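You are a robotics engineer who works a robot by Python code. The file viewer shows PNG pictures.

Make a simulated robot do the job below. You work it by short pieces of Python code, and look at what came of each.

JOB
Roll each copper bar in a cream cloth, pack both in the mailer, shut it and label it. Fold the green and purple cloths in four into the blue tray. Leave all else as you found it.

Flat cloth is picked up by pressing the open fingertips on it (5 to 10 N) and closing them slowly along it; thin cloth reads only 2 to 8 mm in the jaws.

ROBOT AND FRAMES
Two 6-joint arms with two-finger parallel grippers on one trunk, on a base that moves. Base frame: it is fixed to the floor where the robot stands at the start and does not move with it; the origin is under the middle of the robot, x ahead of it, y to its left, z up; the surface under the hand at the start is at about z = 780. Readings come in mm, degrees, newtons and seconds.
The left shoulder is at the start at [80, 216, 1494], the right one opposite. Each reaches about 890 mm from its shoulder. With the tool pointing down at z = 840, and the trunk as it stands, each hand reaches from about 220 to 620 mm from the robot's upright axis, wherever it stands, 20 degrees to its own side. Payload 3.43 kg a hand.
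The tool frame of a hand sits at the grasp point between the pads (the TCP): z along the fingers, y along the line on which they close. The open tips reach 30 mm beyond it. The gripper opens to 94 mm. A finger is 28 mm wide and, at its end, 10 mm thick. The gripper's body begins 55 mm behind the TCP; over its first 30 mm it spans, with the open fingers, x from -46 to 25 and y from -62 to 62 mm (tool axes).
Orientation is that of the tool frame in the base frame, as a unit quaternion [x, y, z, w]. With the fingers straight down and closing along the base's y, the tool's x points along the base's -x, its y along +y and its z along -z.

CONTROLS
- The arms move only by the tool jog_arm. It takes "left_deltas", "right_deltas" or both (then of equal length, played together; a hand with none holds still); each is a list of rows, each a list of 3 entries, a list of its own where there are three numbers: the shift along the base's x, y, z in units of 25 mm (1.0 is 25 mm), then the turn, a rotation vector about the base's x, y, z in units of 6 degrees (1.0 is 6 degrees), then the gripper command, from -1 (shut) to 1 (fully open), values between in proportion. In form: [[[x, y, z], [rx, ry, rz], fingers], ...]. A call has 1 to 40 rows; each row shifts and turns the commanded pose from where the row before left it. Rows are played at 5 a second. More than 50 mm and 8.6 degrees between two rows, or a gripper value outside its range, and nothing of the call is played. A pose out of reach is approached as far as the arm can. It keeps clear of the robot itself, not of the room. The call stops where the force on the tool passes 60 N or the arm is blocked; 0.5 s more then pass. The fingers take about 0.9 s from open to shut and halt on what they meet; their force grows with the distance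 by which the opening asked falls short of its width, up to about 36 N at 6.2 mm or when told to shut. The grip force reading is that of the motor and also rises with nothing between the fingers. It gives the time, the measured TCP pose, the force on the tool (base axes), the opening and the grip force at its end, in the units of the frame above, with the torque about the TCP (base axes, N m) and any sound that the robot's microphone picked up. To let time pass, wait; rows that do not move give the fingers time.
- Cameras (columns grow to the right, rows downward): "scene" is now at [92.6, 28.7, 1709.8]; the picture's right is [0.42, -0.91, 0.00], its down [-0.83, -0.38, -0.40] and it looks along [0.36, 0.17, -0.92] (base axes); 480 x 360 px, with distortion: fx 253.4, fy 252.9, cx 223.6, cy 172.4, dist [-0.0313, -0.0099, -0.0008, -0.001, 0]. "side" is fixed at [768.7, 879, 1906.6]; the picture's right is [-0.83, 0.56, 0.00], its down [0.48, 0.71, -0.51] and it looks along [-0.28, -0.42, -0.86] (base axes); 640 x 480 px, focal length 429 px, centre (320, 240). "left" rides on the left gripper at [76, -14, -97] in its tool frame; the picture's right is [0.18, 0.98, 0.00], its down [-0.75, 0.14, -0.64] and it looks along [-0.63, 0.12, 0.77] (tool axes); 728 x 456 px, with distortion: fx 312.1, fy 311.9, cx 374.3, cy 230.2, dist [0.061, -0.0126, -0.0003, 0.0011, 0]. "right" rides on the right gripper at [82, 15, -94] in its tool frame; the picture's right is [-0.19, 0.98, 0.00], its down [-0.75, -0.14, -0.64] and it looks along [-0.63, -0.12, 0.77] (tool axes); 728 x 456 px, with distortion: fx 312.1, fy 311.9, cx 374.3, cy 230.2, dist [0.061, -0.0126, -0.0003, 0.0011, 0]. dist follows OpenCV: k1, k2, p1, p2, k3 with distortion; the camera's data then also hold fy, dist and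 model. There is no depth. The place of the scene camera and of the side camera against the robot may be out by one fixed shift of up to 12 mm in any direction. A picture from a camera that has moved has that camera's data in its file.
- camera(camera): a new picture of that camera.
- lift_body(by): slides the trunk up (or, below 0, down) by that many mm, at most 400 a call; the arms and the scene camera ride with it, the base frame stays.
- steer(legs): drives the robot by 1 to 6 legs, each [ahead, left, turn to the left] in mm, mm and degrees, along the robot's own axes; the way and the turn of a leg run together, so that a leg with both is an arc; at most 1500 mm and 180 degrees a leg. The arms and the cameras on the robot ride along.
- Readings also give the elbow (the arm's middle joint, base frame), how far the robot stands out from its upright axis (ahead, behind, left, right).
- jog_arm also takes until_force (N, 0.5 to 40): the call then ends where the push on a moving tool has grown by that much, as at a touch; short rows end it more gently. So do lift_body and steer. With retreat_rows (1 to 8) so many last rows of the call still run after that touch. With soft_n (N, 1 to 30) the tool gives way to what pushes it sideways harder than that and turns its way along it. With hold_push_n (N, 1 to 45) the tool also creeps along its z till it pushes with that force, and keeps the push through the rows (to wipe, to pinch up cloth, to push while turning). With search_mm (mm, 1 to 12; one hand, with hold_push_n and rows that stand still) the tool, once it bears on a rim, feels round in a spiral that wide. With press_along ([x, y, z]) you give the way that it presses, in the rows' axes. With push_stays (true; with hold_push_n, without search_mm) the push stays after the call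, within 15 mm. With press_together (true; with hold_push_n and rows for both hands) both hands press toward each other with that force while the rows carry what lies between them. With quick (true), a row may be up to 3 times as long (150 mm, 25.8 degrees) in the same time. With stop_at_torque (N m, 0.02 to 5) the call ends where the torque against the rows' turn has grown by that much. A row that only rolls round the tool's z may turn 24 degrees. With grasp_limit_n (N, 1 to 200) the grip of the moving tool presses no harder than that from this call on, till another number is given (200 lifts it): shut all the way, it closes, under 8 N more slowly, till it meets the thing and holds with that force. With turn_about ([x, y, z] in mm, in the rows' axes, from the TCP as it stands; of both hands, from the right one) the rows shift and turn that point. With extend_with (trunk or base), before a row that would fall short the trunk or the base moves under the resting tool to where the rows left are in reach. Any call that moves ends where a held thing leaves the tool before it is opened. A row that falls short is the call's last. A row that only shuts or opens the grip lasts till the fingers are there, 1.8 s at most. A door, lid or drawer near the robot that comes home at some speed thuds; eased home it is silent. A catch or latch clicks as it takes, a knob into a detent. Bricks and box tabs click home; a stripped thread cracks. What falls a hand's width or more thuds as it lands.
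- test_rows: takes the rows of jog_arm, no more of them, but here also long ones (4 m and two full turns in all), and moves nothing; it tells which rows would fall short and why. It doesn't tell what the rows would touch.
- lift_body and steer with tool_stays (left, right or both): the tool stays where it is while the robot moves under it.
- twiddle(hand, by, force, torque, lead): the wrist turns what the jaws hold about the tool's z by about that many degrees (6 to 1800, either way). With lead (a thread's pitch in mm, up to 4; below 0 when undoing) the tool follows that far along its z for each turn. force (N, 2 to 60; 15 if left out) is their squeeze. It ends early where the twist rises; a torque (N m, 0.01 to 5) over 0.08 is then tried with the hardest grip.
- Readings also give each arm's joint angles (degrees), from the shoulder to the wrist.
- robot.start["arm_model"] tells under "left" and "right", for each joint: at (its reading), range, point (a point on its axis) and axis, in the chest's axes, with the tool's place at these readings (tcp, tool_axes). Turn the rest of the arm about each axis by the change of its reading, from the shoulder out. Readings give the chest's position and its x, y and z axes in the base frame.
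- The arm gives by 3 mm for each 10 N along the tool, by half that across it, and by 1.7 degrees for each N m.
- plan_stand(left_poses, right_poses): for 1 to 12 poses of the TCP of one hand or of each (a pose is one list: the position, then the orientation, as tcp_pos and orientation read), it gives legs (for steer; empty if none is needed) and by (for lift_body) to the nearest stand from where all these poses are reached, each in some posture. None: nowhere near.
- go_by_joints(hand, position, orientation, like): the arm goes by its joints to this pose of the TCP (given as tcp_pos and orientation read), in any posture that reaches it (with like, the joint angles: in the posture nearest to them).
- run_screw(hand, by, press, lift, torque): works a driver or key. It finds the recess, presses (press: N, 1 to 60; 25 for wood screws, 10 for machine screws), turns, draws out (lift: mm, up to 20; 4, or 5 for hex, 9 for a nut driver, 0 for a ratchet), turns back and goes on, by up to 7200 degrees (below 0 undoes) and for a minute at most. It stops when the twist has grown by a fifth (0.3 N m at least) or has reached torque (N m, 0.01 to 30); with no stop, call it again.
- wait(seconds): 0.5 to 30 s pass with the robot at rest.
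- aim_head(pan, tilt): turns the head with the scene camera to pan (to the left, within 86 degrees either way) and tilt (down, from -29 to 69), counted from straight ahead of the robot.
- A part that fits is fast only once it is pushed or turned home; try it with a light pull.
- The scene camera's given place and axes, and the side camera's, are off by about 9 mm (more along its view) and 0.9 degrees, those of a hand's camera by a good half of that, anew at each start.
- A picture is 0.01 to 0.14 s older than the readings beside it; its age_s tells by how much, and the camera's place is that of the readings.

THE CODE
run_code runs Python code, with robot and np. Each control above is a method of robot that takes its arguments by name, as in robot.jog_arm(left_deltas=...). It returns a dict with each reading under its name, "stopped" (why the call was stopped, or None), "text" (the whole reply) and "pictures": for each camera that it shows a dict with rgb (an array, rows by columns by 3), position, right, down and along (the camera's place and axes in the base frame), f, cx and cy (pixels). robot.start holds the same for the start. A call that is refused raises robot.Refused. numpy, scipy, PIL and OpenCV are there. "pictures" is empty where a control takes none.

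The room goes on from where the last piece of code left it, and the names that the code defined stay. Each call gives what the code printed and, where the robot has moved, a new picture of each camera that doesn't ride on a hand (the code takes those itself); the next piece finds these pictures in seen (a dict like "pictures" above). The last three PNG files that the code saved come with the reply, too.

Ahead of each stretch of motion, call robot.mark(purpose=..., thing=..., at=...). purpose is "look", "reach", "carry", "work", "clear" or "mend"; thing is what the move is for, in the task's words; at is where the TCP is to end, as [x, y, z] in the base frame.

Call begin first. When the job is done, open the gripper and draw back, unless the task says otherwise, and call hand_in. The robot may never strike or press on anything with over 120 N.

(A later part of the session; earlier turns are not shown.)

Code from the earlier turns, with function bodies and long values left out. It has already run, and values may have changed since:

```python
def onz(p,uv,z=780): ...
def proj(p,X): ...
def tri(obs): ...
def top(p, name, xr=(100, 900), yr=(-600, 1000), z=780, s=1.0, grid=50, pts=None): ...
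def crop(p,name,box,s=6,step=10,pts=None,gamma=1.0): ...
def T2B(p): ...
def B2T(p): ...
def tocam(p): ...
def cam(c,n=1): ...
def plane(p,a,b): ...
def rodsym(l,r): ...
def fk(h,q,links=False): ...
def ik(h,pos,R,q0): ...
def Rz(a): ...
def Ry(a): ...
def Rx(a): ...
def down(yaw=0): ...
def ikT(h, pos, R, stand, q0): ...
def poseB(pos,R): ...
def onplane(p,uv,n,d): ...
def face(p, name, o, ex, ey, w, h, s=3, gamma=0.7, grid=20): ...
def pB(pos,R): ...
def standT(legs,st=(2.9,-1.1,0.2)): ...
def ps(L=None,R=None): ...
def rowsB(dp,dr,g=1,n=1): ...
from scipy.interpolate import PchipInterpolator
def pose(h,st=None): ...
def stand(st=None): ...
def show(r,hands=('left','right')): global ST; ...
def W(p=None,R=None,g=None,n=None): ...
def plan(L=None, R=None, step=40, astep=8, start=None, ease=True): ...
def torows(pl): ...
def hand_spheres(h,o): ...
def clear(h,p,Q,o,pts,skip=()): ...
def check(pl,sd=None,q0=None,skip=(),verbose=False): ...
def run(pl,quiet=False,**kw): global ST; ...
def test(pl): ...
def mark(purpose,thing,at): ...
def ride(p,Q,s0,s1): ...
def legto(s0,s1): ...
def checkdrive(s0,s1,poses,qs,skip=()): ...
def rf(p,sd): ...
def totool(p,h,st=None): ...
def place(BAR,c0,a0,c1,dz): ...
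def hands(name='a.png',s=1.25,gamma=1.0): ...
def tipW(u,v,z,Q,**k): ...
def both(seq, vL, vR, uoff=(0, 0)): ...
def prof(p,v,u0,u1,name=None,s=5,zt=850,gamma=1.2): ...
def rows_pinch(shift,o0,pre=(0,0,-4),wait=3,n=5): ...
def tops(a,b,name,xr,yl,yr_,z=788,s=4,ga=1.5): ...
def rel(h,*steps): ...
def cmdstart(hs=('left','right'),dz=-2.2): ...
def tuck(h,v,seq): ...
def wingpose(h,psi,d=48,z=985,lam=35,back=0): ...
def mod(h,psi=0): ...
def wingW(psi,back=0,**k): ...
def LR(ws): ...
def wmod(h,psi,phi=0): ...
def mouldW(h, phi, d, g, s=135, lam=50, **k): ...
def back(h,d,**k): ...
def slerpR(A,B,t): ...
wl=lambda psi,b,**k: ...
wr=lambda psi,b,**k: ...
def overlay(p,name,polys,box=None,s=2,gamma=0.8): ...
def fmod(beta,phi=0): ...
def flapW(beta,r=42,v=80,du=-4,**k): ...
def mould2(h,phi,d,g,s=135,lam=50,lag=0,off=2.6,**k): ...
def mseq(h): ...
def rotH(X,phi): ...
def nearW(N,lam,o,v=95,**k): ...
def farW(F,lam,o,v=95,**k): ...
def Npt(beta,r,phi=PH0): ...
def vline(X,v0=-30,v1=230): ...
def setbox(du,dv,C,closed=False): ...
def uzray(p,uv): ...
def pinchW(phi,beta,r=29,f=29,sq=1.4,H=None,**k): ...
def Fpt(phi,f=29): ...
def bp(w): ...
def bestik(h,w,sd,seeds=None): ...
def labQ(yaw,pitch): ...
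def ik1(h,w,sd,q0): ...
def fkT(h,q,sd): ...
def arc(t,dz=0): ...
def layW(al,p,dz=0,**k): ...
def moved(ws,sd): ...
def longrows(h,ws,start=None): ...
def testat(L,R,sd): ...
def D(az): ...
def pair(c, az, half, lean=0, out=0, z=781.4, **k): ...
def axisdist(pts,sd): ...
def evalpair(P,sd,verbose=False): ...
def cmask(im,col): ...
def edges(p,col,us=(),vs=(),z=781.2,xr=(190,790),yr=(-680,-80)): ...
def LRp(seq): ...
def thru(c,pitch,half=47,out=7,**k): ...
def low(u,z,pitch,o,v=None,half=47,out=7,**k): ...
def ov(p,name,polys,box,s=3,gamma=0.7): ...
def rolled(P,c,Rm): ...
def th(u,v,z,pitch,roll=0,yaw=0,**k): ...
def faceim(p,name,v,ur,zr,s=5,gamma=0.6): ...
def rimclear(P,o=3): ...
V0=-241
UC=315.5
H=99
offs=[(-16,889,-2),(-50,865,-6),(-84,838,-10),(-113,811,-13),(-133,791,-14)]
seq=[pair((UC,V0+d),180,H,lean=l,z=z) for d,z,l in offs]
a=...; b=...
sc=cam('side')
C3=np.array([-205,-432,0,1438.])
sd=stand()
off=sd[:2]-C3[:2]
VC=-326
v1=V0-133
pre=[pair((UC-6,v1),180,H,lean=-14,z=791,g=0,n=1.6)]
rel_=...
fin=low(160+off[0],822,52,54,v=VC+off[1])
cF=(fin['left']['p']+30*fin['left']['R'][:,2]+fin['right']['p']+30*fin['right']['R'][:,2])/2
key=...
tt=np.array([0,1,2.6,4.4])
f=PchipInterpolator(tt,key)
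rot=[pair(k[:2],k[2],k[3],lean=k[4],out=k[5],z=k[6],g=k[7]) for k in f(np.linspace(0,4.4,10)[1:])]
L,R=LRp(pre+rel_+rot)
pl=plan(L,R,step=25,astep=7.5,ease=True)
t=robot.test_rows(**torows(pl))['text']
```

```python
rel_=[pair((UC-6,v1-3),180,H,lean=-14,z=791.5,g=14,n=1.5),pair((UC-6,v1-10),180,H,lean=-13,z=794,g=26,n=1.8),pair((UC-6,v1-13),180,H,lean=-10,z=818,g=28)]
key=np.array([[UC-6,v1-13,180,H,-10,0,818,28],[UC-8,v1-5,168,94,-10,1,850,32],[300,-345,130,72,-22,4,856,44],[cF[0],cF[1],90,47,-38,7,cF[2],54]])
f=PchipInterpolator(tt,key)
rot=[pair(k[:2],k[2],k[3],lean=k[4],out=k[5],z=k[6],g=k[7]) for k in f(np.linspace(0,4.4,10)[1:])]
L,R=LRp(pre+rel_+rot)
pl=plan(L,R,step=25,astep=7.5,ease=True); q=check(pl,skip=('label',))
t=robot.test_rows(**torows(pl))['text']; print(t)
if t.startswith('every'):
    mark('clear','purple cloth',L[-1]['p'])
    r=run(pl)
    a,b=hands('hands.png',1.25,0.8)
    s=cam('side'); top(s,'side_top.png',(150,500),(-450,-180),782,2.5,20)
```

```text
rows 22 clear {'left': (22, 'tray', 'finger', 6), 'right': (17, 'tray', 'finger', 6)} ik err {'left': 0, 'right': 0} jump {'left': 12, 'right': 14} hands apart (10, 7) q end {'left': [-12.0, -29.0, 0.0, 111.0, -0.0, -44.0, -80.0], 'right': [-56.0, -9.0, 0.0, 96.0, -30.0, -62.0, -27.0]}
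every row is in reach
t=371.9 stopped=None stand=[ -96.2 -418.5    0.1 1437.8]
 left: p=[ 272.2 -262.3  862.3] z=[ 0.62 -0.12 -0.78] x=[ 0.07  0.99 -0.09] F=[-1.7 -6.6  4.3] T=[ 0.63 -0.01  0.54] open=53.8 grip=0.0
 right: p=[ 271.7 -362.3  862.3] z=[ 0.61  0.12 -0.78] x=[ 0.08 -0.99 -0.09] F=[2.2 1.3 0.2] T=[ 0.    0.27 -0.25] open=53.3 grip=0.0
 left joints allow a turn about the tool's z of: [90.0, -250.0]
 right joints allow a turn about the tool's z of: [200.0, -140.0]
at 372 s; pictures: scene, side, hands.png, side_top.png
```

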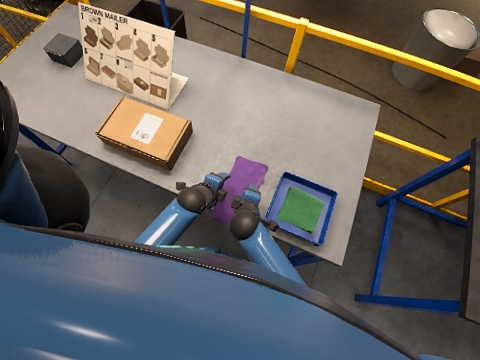

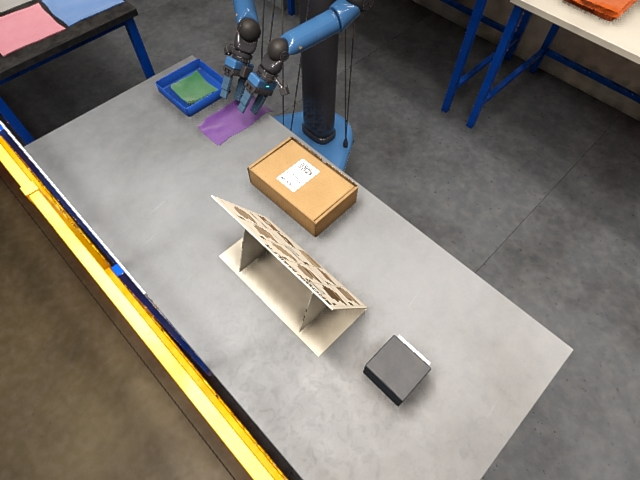

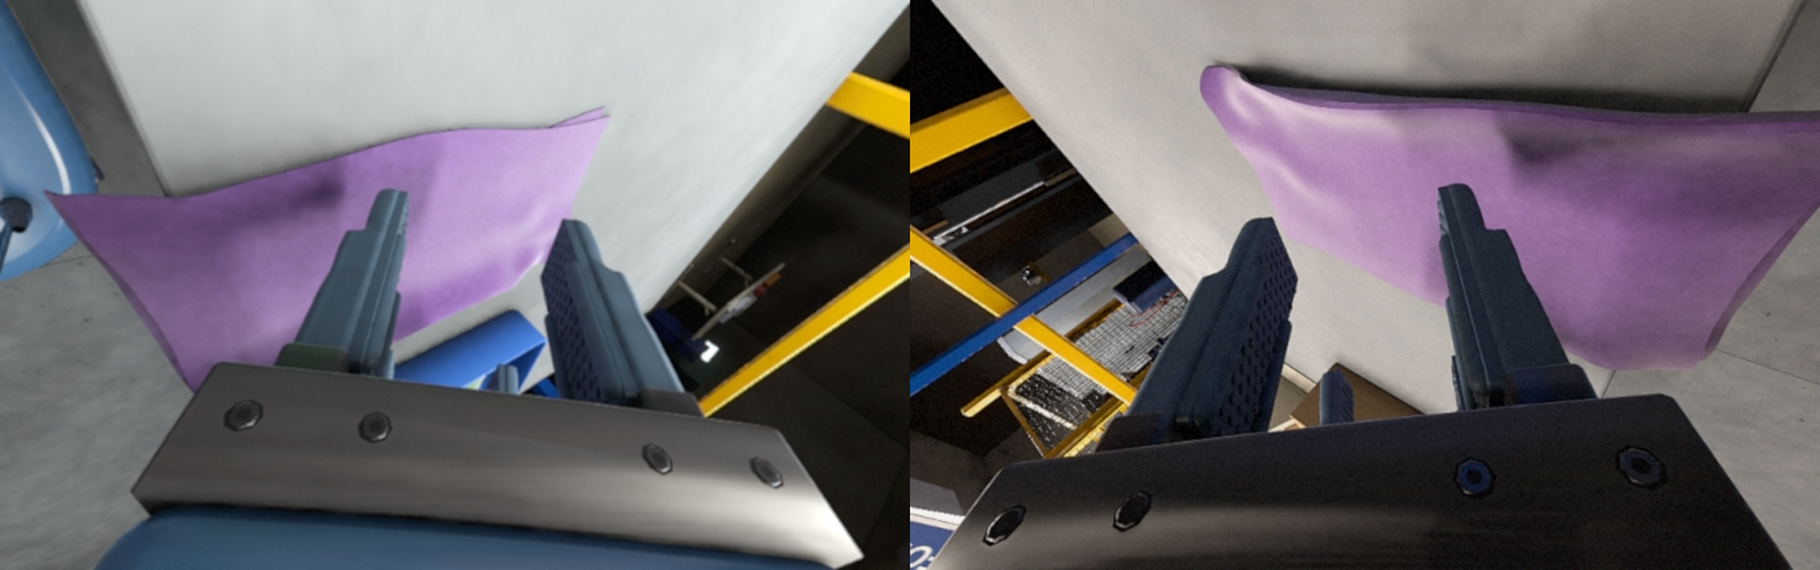

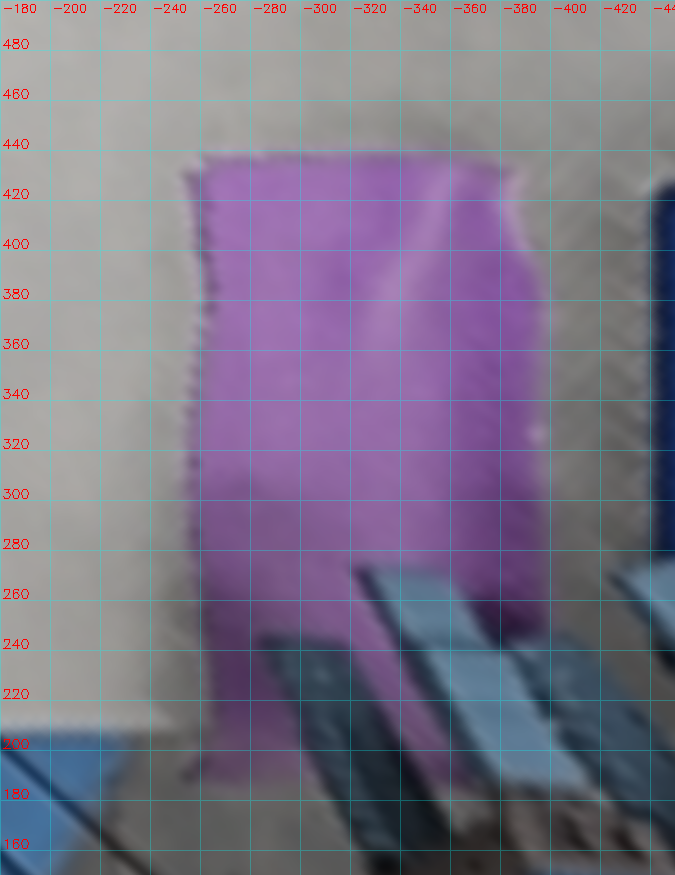

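```python
leg=legto(stand(),C3); print(leg)
P2=low(166,765,50,56,v=-325)
mark('reach','purple cloth',P2['left']['p'])
r=robot.steer(legs=[leg]); show(r)
if not r['stopped']:
    L,R=LRp([P2]); pl=plan(L,R,step=22); q=check(pl,skip=('label',))
    t=robot.test_rows(**torows(pl))['text']; print(t)
    if t.startswith('every'):
        r=run(pl)
        a,b=hands('hands.png',1.25,0.8)
        crop(a,'l.png',(320,110,480,320),4,20)
        crop(b,'r.png',(300,130,470,340),4,20,gamma=0.6)
```

```text
[-108.79238696803488, -13.416259316038373, -0.10651895795045085]
t=373.6 stopped=None stand=[-203.8 -432.    -0.  1437.8]
 left: p=[ 165.2 -276.7  862.9] z=[ 0.62 -0.12 -0.78] x=[ 0.07  0.99 -0.09] F=[-0.9 -7.5  4.9] T=[0.84 0.28 0.54] open=53.8 grip=0.0
 right: p=[ 164.7 -376.8  862.6] z=[ 0.61  0.12 -0.78] x=[ 0.07 -0.99 -0.1 ] F=[ 1.4  0.3 -0.7] T=[-0.02  0.24  0.03] open=53.3 grip=0.2
rows 5 clear {'left': (148, 'tray', 'finger', 3), 'right': (56, 'tray', 'finger', 3)} ik err {'left': 0, 'right': 0} jump {'left': 4, 'right': 4} hands apart (18, 1) q end {'left': [-12.0, -26.0, 0.0, 98.0, -1.0, -31.0, -80.0], 'right': [-57.0, -6.0, 0.0, 83.0, -37.0, -52.0, -19.0]}
every row is in reach
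t=375.5 stopped=None stand=[-202.  -431.9   -0.  1437.8]
 left: p=[ 169.8 -274.5  805.5] z=[ 0.64 -0.12 -0.76] x=[ 0.08  0.99 -0.1 ] F=[-1.2 -6.4  5.4] T=[0.72 0.3  0.49] open=55.7 grip=0.0
 right: p=[ 169.4 -375.6  805.6] z=[ 0.64  0.12 -0.76] x=[ 0.08 -0.99 -0.1 ] F=[ 2.6  1.4 -0.7] T=[-0.07  0.22 -0.15] open=56.3 grip=0.1
 left joints allow a turn about the tool's z of: [90.0, -250.0]
 right joints allow a turn about the tool's z of: [190.0, -150.0]
at 375 s; pictures: scene, side, hands.png, l.png, r.png
```

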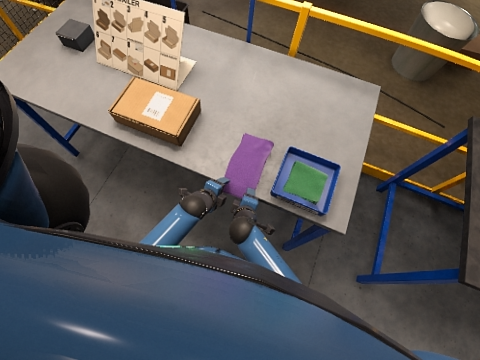

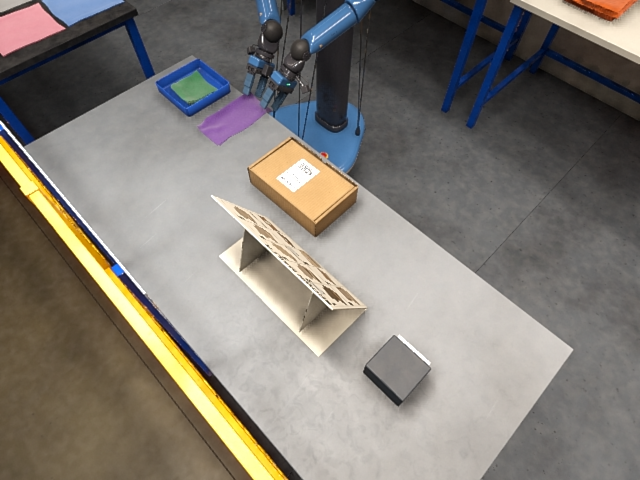

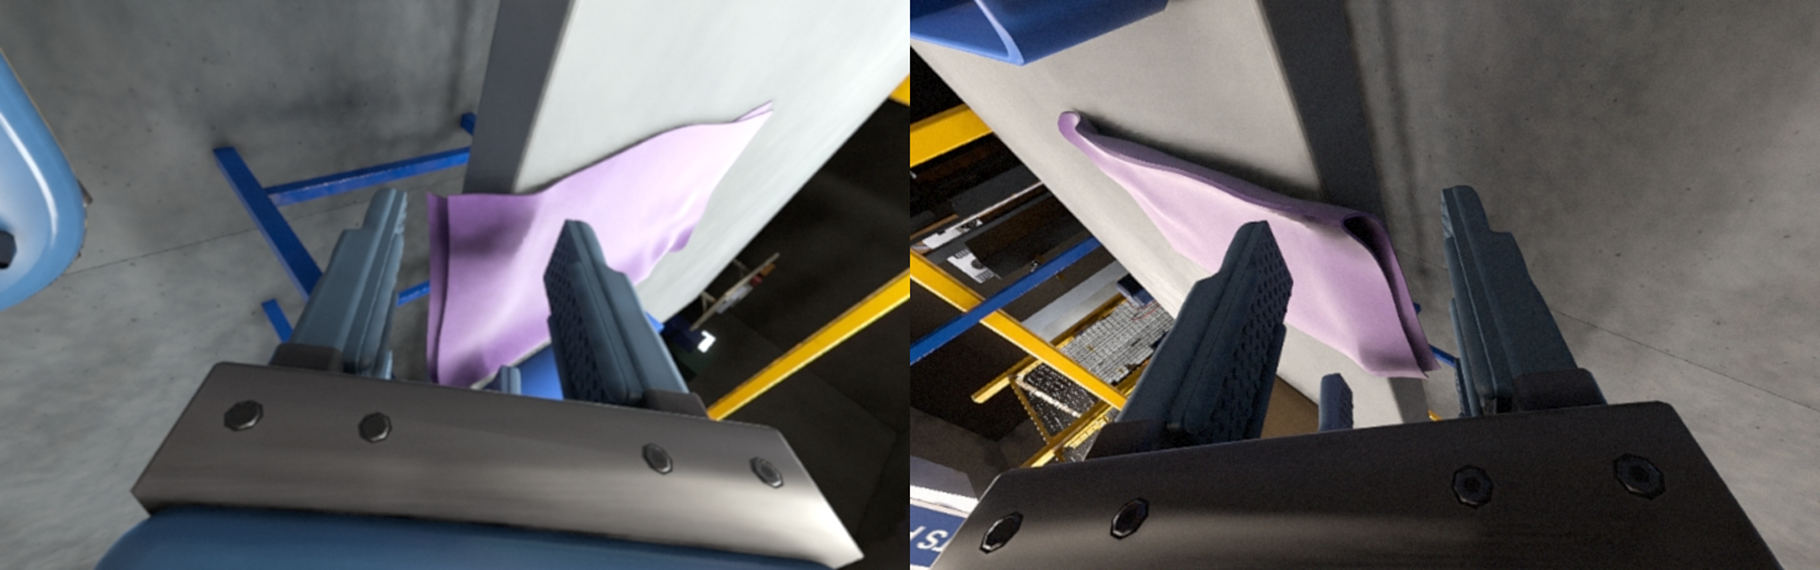

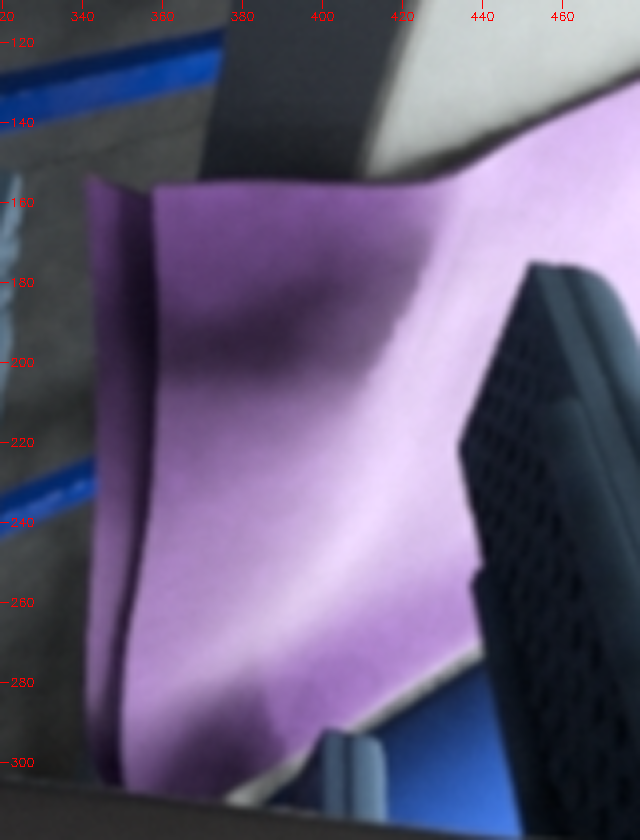

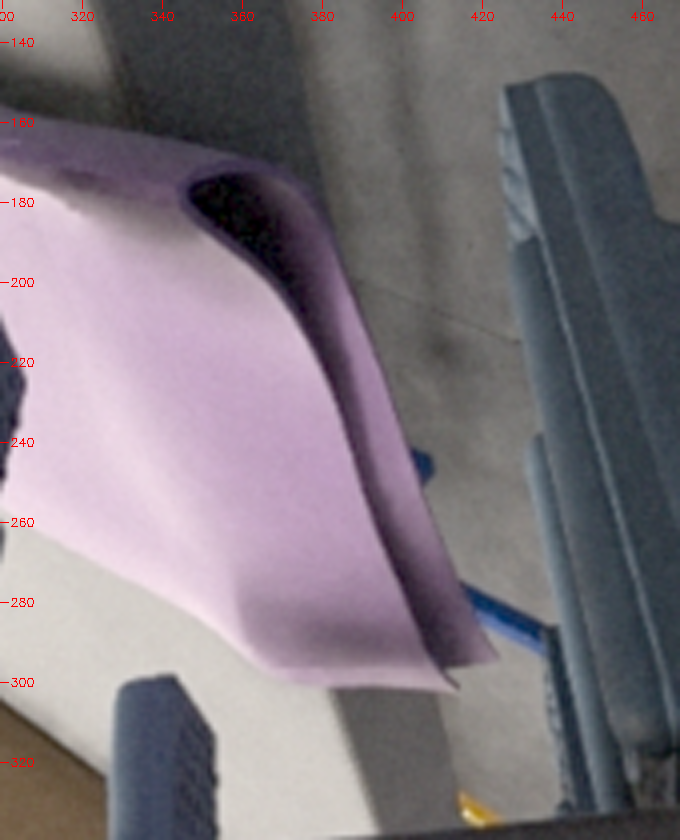

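```python
print('bottom',tri([(a,(341.5,153)),(b,(423.5,294))]))
print('top',tri([(a,(357.5,156)),(b,(414,302))]))
for uv in [(346,178),(358,171),(376,176),(381,186)]: print('loop',onplane(b,uv,[1,0,0],181).round(1))
print('edge',onz(a,(411,152),780.2).round(1),onz(b,(329,150),780.2).round(1))
print(pose('left')[0]+30*pose('left')[1][:,2]-28*pose('left')[1][:,1], pose('right')[0]+30*pose('right')[1][:,2]+28*pose('right')[1][:,1])
```

```text
bottom (array([ 178.19, -266.79,  762.41]), [array([1.5, 0.3]), array([ 1. , -0.1])])
top (array([ 181.24, -264.39,  769.88]), [array([1.5, 0.3]), array([ 1. , -0.1])])
loop [ 181.  -389.6  794.1]
loop [ 181.  -388.2  787.8]
loop [ 181.  -379.8  779.4]
loop [ 181.  -373.4  777.9]
edge [ 202.4 -261.2  780.2] [ 204.5 -386.2  780.2]
[ 167.37 -278.26  764.71] [ 167.12 -371.85  764.8 ]
at 375 s; pictures: none, as the robot has not moved
```

```python
VC=-325.5
Ls=[low(170,745,50,76),low(182,738,50,80),low(194,739,50,80),low(196,757,50,66,n=1.4),low(198,773,50,52,n=1.4),low(200,785,50,32,n=1.5),low(201,787,50,0,n=3),low(201,787,50,0,n=2)]
Rs=[low(172,757,50,62),low(183,754,50,66),low(195,754,50,66),low(197,763,50,60,n=1.4),low(198,774,50,52,n=1.4),low(200,785,50,32,n=1.5),low(201,787,50,0,n=3),low(201,787,50,0,n=2)]
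L=[x['left'] for x in Ls]; R=[x['right'] for x in Rs]
pl=plan(L,R,step=14,ease=False); q=check(pl,skip=('label',))
t=robot.test_rows(**torows(pl))['text']; print(t)
if t.startswith('every'):
    mark('reach','purple cloth',L[-1]['p'])
    r=run(pl)
    a,b=hands('hands.png',1.25,0.8)
    crop(a,'l.png',(340,130,480,260),6,20,gamma=0.7)
    crop(b,'r.png',(280,110,420,240),6,20,gamma=0.6)
```

```text
rows 13 clear {'left': (77, 'table', 'hand', 3), 'right': (48, 'tray', 'finger', 3)} ik err {'left': 0, 'right': 0} jump {'left': 3, 'right': 2} hands apart (19, 0) q end {'left': [-11.0, -25.0, 0.0, 98.0, -0.0, -33.0, -81.0], 'right': [-55.0, -6.0, 0.0, 83.0, -35.0, -51.0, -21.0]}
every row is in reach
t=378.1 stopped=None stand=[-202.3 -431.9   -0.  1437.9]
 left: p=[ 182.8 -275.1  811.7] z=[ 0.64 -0.12 -0.76] x=[ 0.08  0.99 -0.09] F=[-0.4 -5.5  8.4] T=[ 0.53 -0.01  0.47] open=3.1 grip=36.1
 right: p=[ 182.1 -375.8  811. ] z=[ 0.64  0.12 -0.76] x=[ 0.09 -0.99 -0.09] F=[2.9 2.9 5. ] T=[-0.11  0.24 -0.42] open=3.1 grip=15.4
 left_mean force: [0.91, -5.63, 8.29]
 right_mean force: [2.34, 3.17, 3.85]
 left joints allow a turn about the tool's z of: [90.0, -250.0]
 right joints allow a turn about the tool's z of: [190.0, -150.0]
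at 378 s; pictures: scene, side, hands.png, l.png, r.png
```

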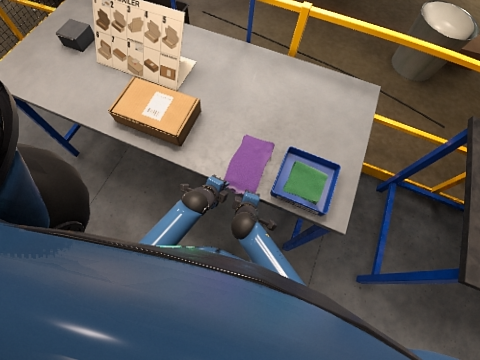

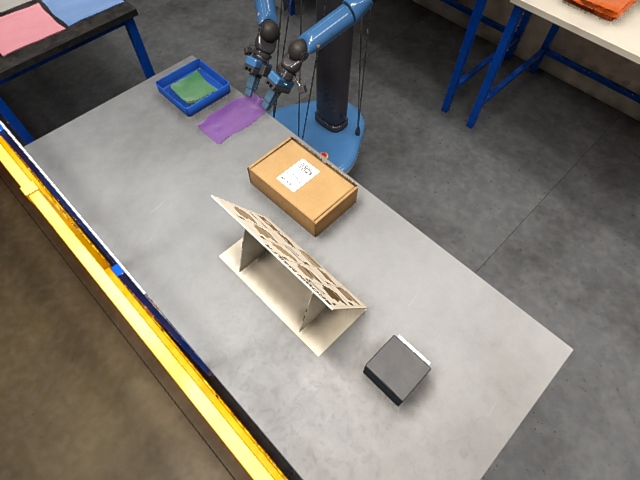

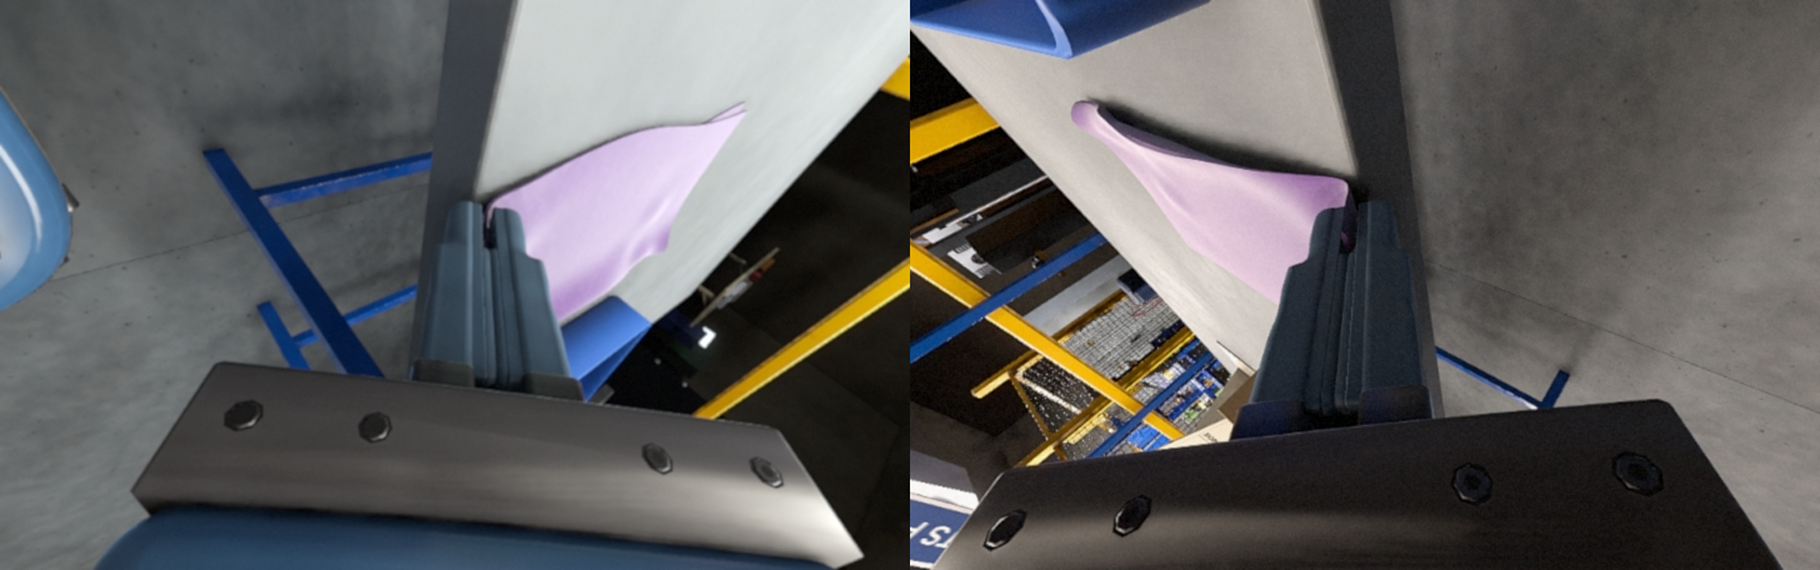

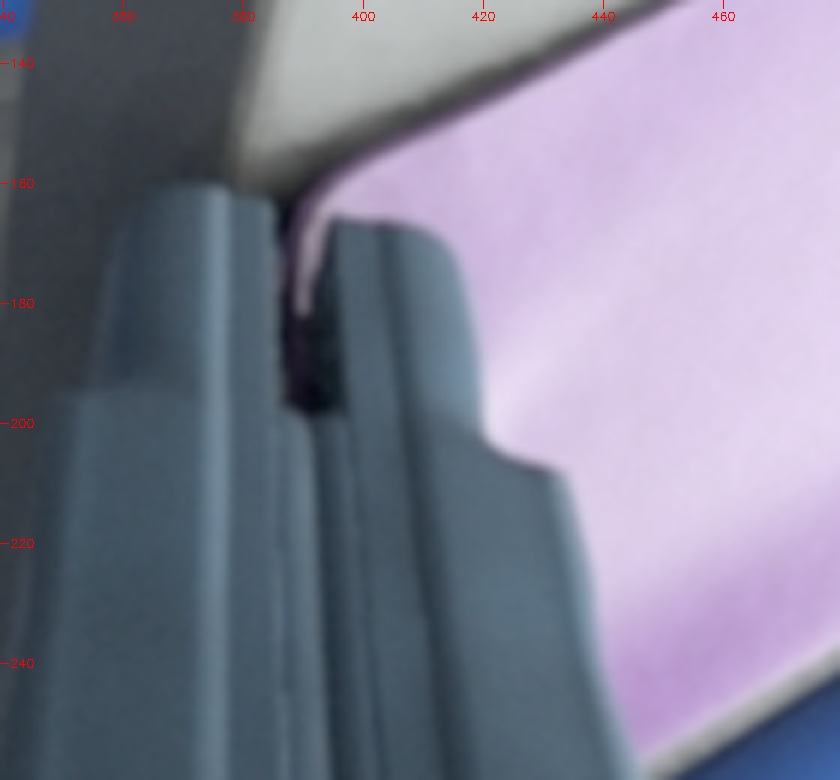

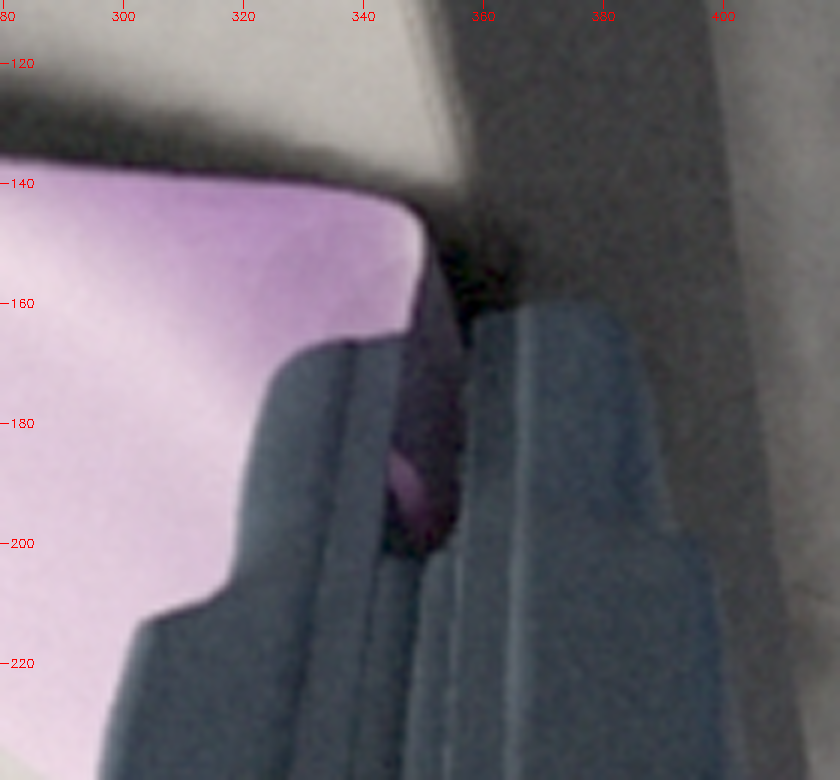

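```python
seq=[thru((203,VC,808),50),thru((222,VC,872),52),thru((258,VC,972),56),thru((272,VC-14,1062),60),thru((262,-430,1086),62),thru((250,-537,1072),64)]
L,R=LRp(seq)
st={h:(low(201,787,50,0)[h]['p']+[0,0,0.5],low(201,787,50,0)[h]['R'],0) for h in ('left','right')}
pl=plan(L,R,step=28,start=st); q=check(pl,skip=('label',))
t=robot.test_rows(**torows(pl))['text']; print(t)
if t.startswith('every'):
    mark('carry','purple cloth',L[-1]['p'])
    r=run(pl)
    a,b=hands('hands.png',1.25,0.8)
    s=cam('side')
    rect=[np.array([[256,-474,1062],[256,-474,836],[256,-600,836],[256,-600,1062]],float)]
    ov(a,'l.png',rect,(200,0,480,300)); ov(s,'s.png',rect,(150,0,260,125),8,1.0)
```

```text
rows 20 clear {'left': (149, 'tray', 'finger', 0), 'right': (57, 'tray', 'finger', 2)} ik err {'left': 0, 'right': 0} jump {'left': 8, 'right': 6} hands apart (19, 0) q end {'left': [-42.0, 12.0, 0.0, 122.0, -12.0, -109.0, -56.0], 'right': [-7.0, -1.0, 0.0, 138.0, 4.0, -110.0, -82.0]}
every row is in reach
t=382.6 stopped=None stand=[-201.7 -431.8   -0.  1437.8]
 left: p=[ 237.6 -485.8 1098. ] z=[ 0.44 -0.12 -0.89] x=[ 0.06  0.99 -0.11] F=[ 0.5 -5.2  4. ] T=[0.57 0.21 0.22] open=2.7 grip=35.7
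 right: p=[ 237.6 -587.7 1098.1] z=[ 0.43  0.12 -0.89] x=[ 0.06 -0.99 -0.11] F=[ 0.   2.1 -2. ] T=[-0.25 -0.18 -0.38] open=2.9 grip=15.1
 left joints allow a turn about the tool's z of: [110.0, -220.0]
 right joints allow a turn about the tool's z of: [250.0, -90.0]
at 384 s; pictures: scene, side, hands.png, l.png, s.png
```

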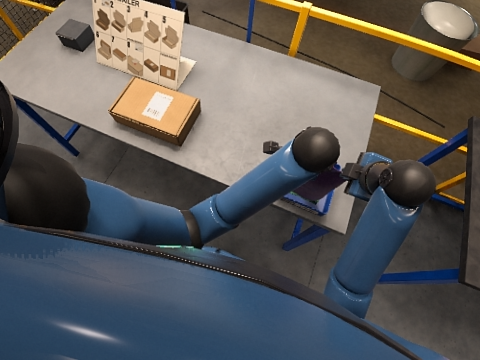

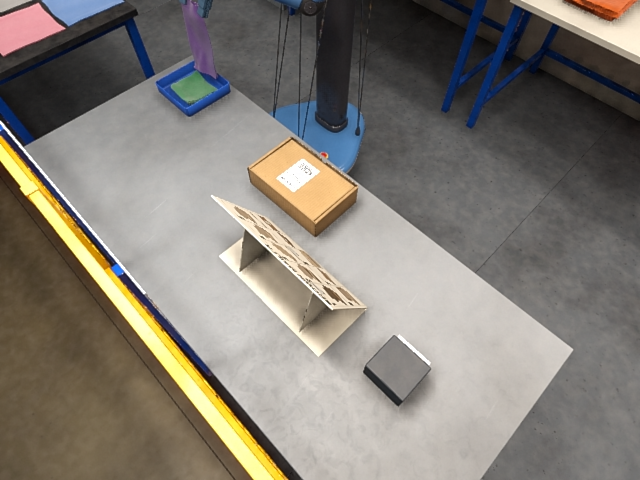

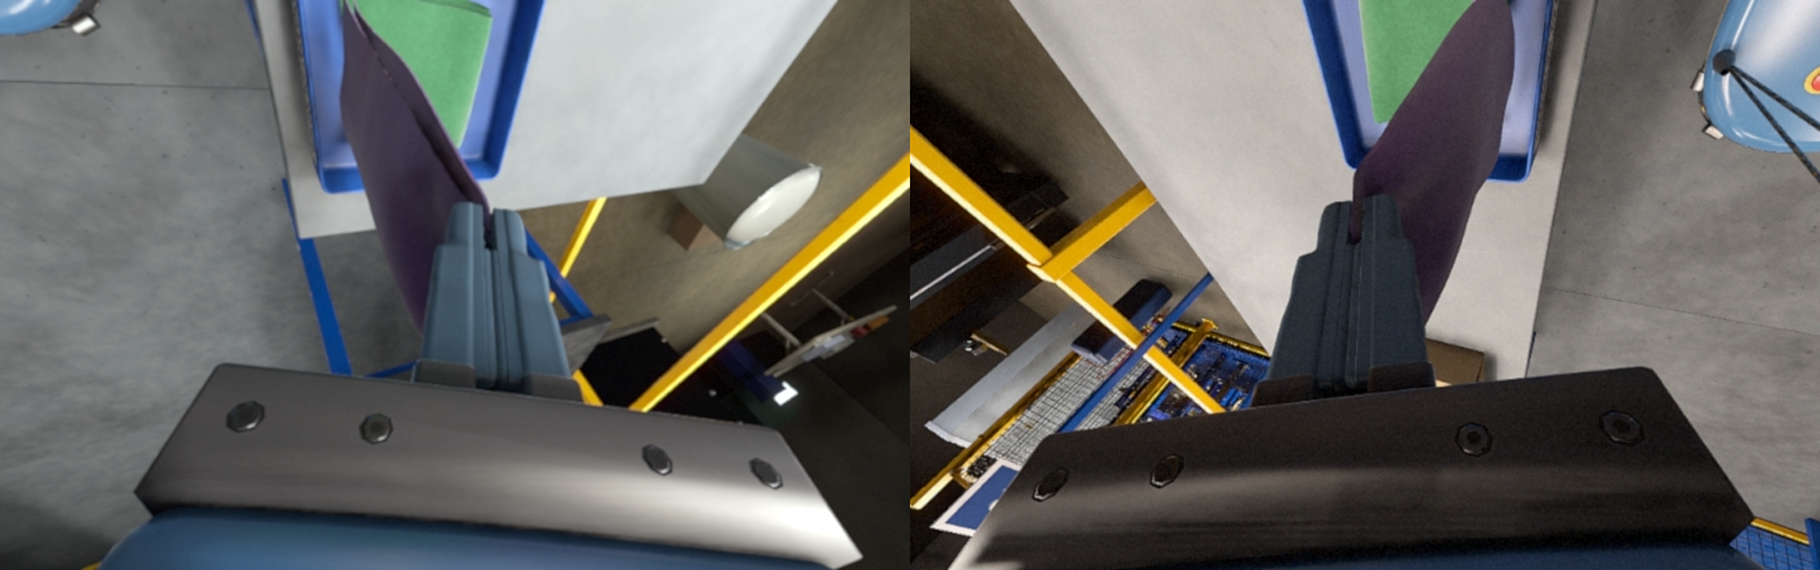

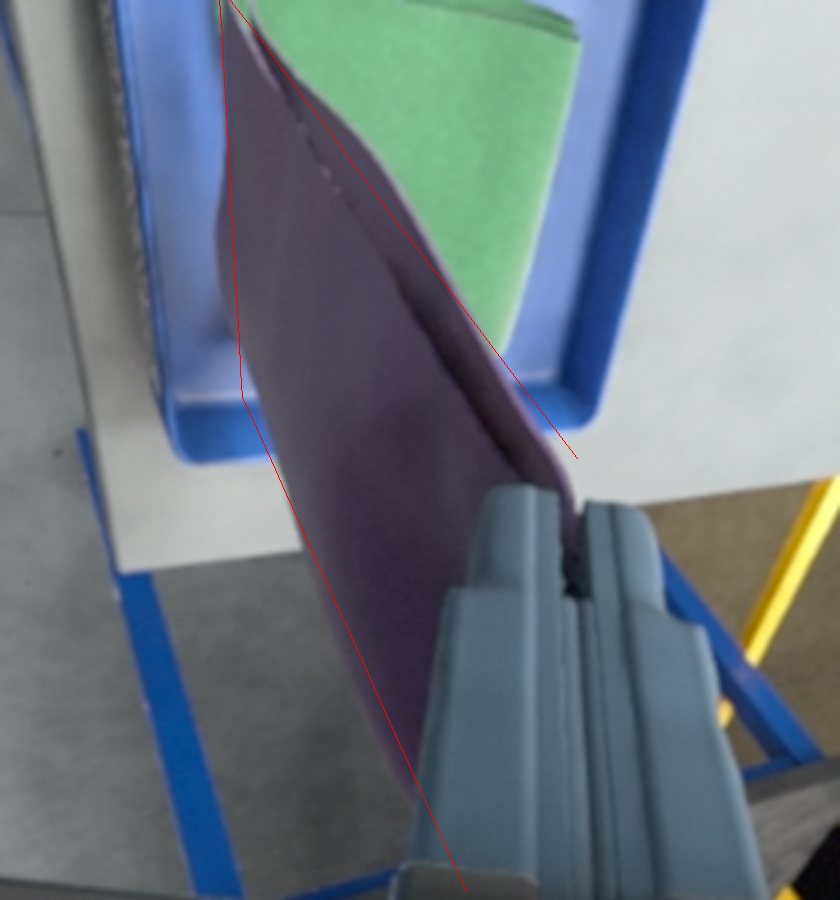

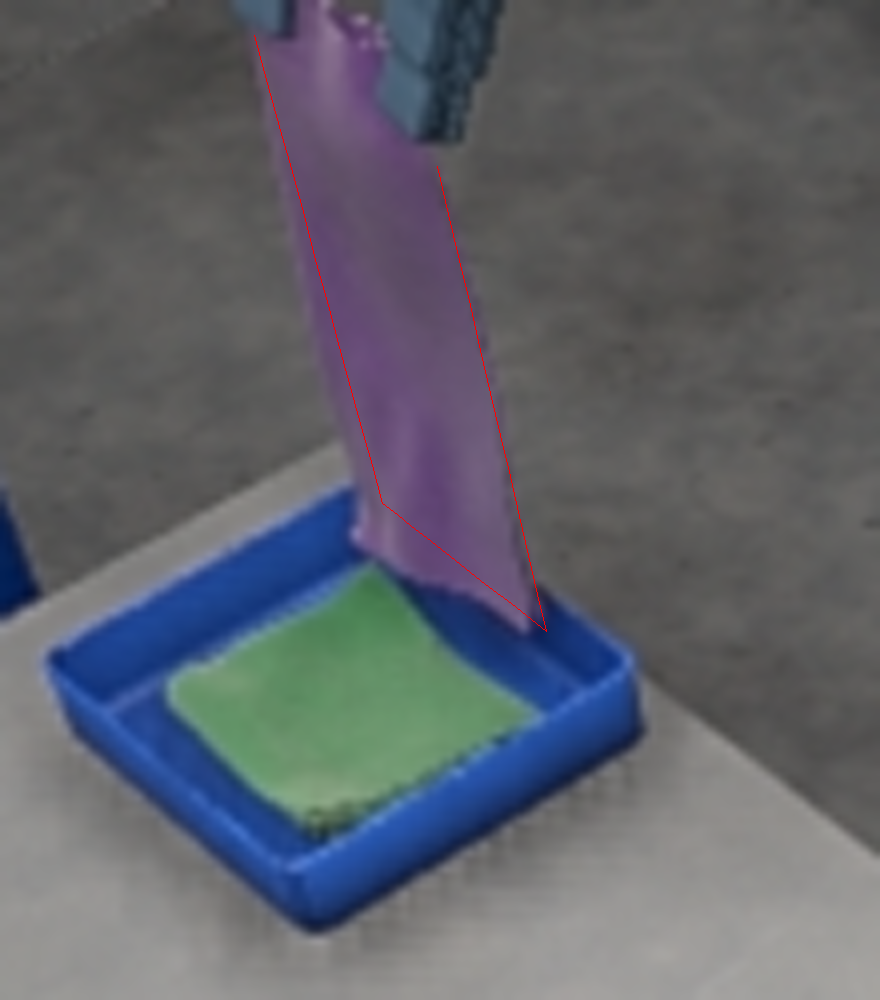

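```python
seq=[th(261,-539,1050,66),th(267,-540,1030,68),th(293,-540,1006,68),th(341,-540,960,68),th(388,-540,914,68)]
L,R=LRp(seq)
pl=plan(L,R,step=16); q=check(pl,skip=('label',))
t=robot.test_rows(**torows(pl))['text']; print(t)
if t.startswith('every'):
    mark('work','purple cloth',L[-1]['p'])
    r=run(pl)
    a,b=hands('hands.png',1.25,0.7)
    s=cam('side'); crop(s,'s.png',(140,20,260,130),7,20)
    tops(a,b,'t.png',(220,440),(-660,-430),(-660,-430),z=794,s=3.6,ga=0.8)
```

```text
rows 16 clear {'left': (89, 'tray', 'finger', 16), 'right': (89, 'tray', 'finger', 16)} ik err {'left': 0, 'right': 0} jump {'left': 4, 'right': 4} hands apart (19, 2) q end {'left': [-30.0, 22.0, 0.0, 77.0, -5.0, -77.0, -61.0], 'right': [-4.0, 11.0, 0.0, 93.0, 5.0, -82.0, -87.0]}
every row is in reach
t=387.2 stopped=None stand=[-201.8 -431.9   -0.  1437.8]
 left: p=[ 376.8 -489.8  941.7] z=[ 0.37 -0.12 -0.92] x=[ 0.05  0.99 -0.11] F=[ 0.6 -5.9  4.9] T=[0.69 0.29 0.26] open=2.7 grip=35.8
 right: p=[ 376.8 -590.7  941.7] z=[ 0.38  0.12 -0.92] x=[ 0.05 -0.99 -0.11] F=[-0.9  1.4 -0.4] T=[-0.23 -0.15 -0.13] open=2.9 grip=15.9
 left joints allow a turn about the tool's z of: [110.0, -230.0]
 right joints allow a turn about the tool's z of: [260.0, -80.0]
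at 387 s; pictures: scene, side, hands.png, s.png, t.png
```

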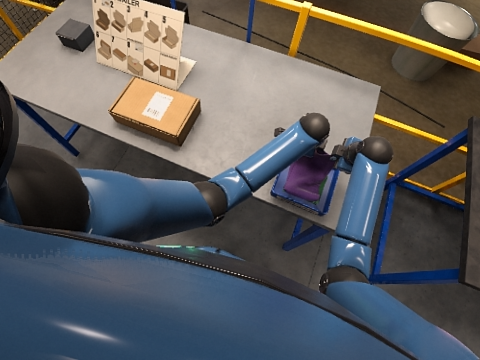

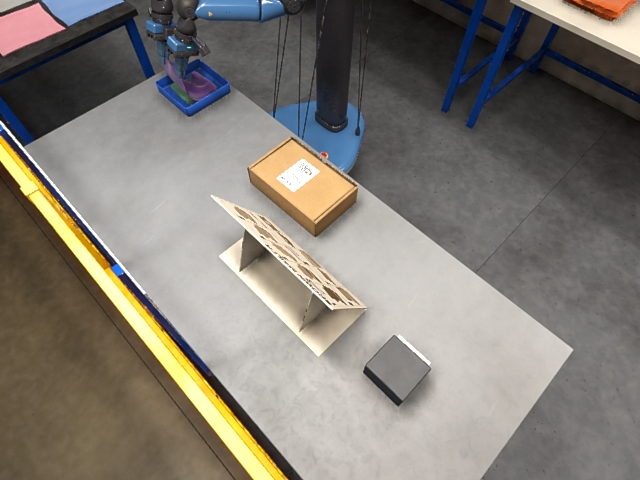

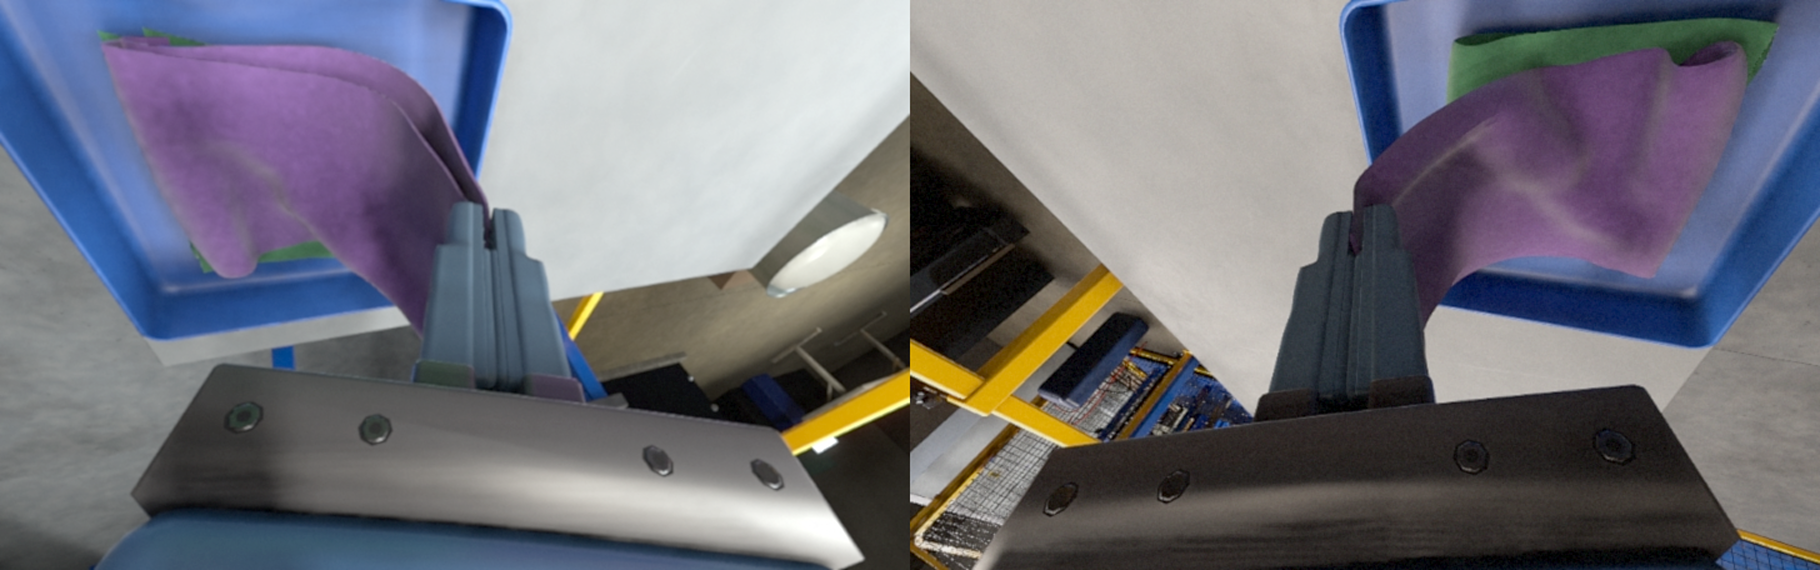

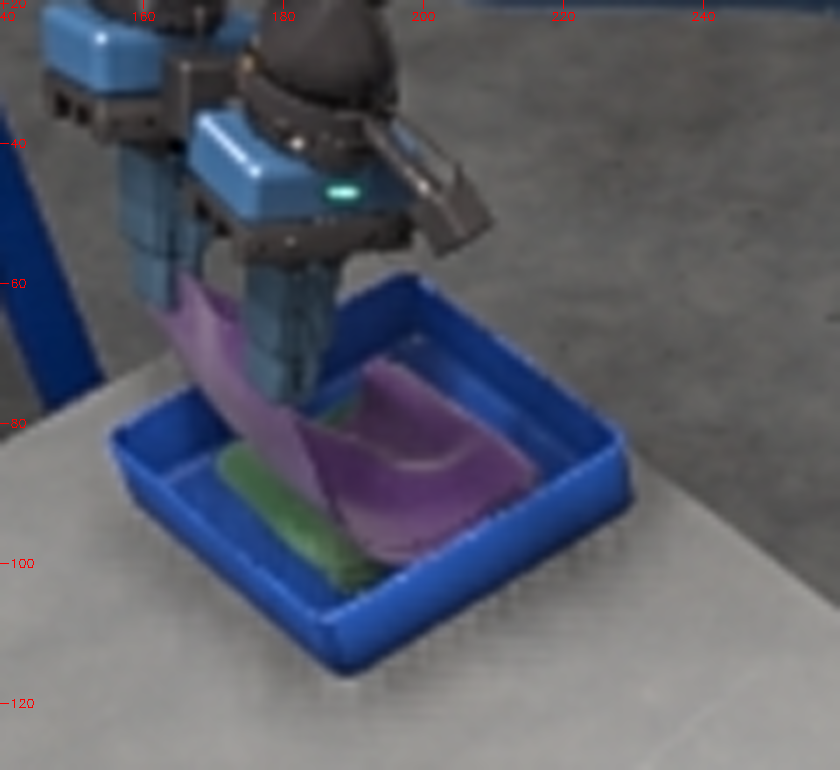

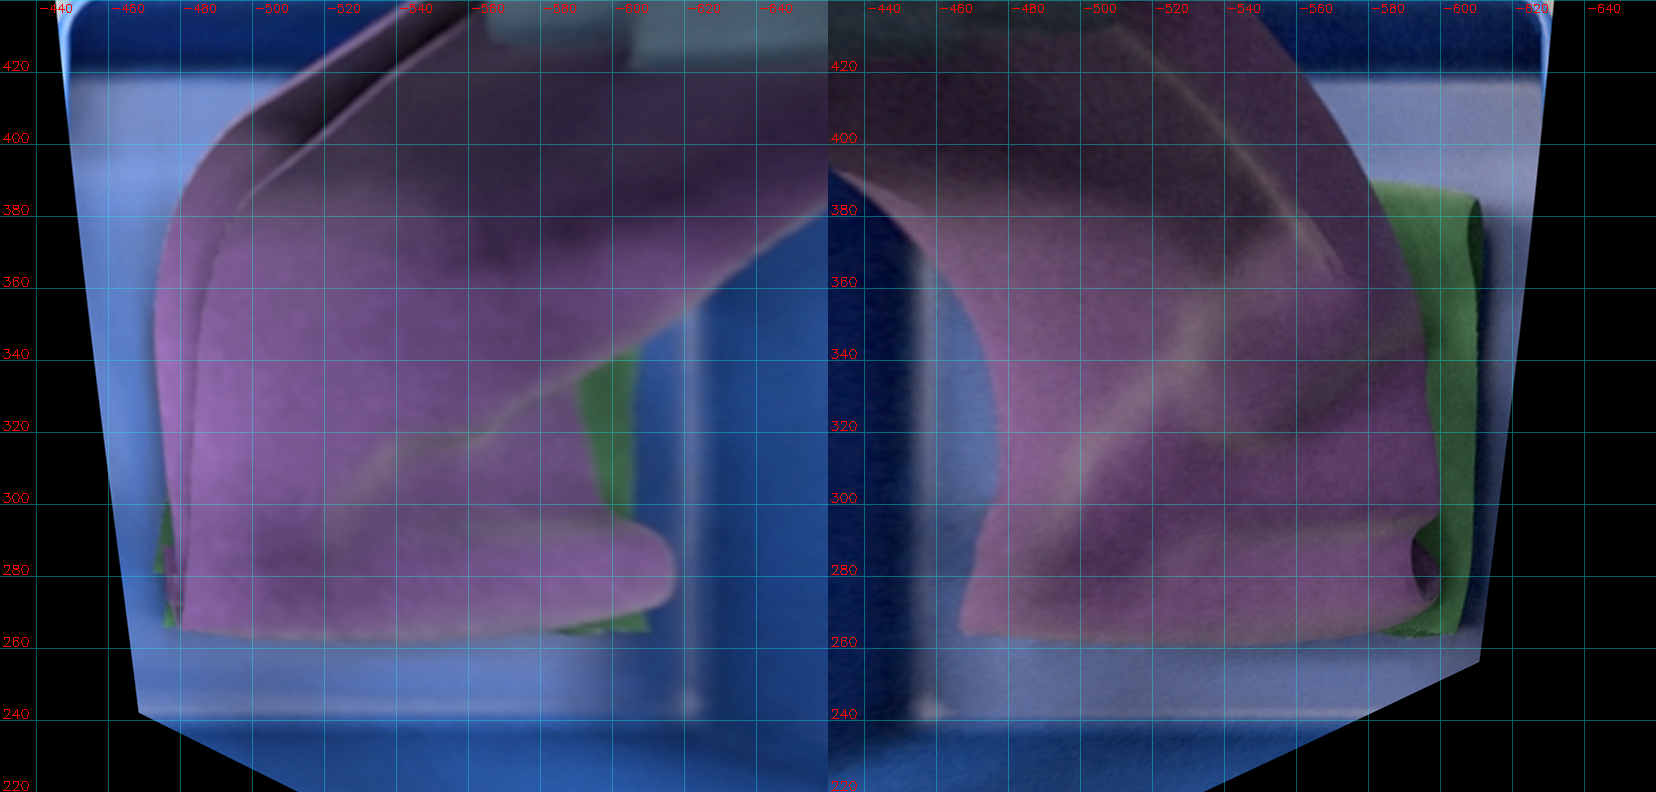

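```python
seq=[th(340,-540,975,68),th(290,-540,1030,69),th(255,-540,1046,70),th(232,-540,1036,70)]
L,R=LRp(seq)
pl=plan(L,R,step=24); q=check(pl,skip=('label',))
t=robot.test_rows(**torows(pl))['text']; print(t)
if t.startswith('every'):
    mark('mend','purple cloth',L[-1]['p'])
    r=run(pl)
    a,b=hands('hands.png',1.25,0.7)
    s=cam('side'); crop(s,'s.png',(170,30,250,110),10,10)
    crop(b,'r.png',(330,0,460,180),6,20,gamma=0.6)
```

```text
rows 11 clear {'left': (89, 'tray', 'finger', 0), 'right': (89, 'tray', 'finger', 0)} ik err {'left': 0, 'right': 0} jump {'left': 6, 'right': 5} hands apart (19, 2) q end {'left': [-42.0, 10.0, 0.0, 119.0, -8.0, -109.0, -53.0], 'right': [-7.0, -4.0, 0.0, 135.0, 5.0, -110.0, -82.0]}
every row is in reach
t=389.9 stopped=None stand=[-201.8 -431.9   -0.  1437.8]
 left: p=[ 222.1 -489.5 1063.8] z=[ 0.34 -0.13 -0.93] x=[ 0.04  0.99 -0.12] F=[-0.6 -6.5  5.1] T=[0.89 0.11 0.3 ] open=2.7 grip=35.8
 right: p=[ 221.1 -590.6 1063.8] z=[ 0.33  0.12 -0.93] x=[ 0.03 -0.99 -0.12] F=[1.4 2.2 0.7] T=[-0.39  0.32 -0.15] open=2.9 grip=14.9
 left joints allow a turn about the tool's z of: [110.0, -220.0]
 right joints allow a turn about the tool's z of: [250.0, -90.0]
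at 391 s; pictures: scene, side, hands.png, s.png, r.png
```

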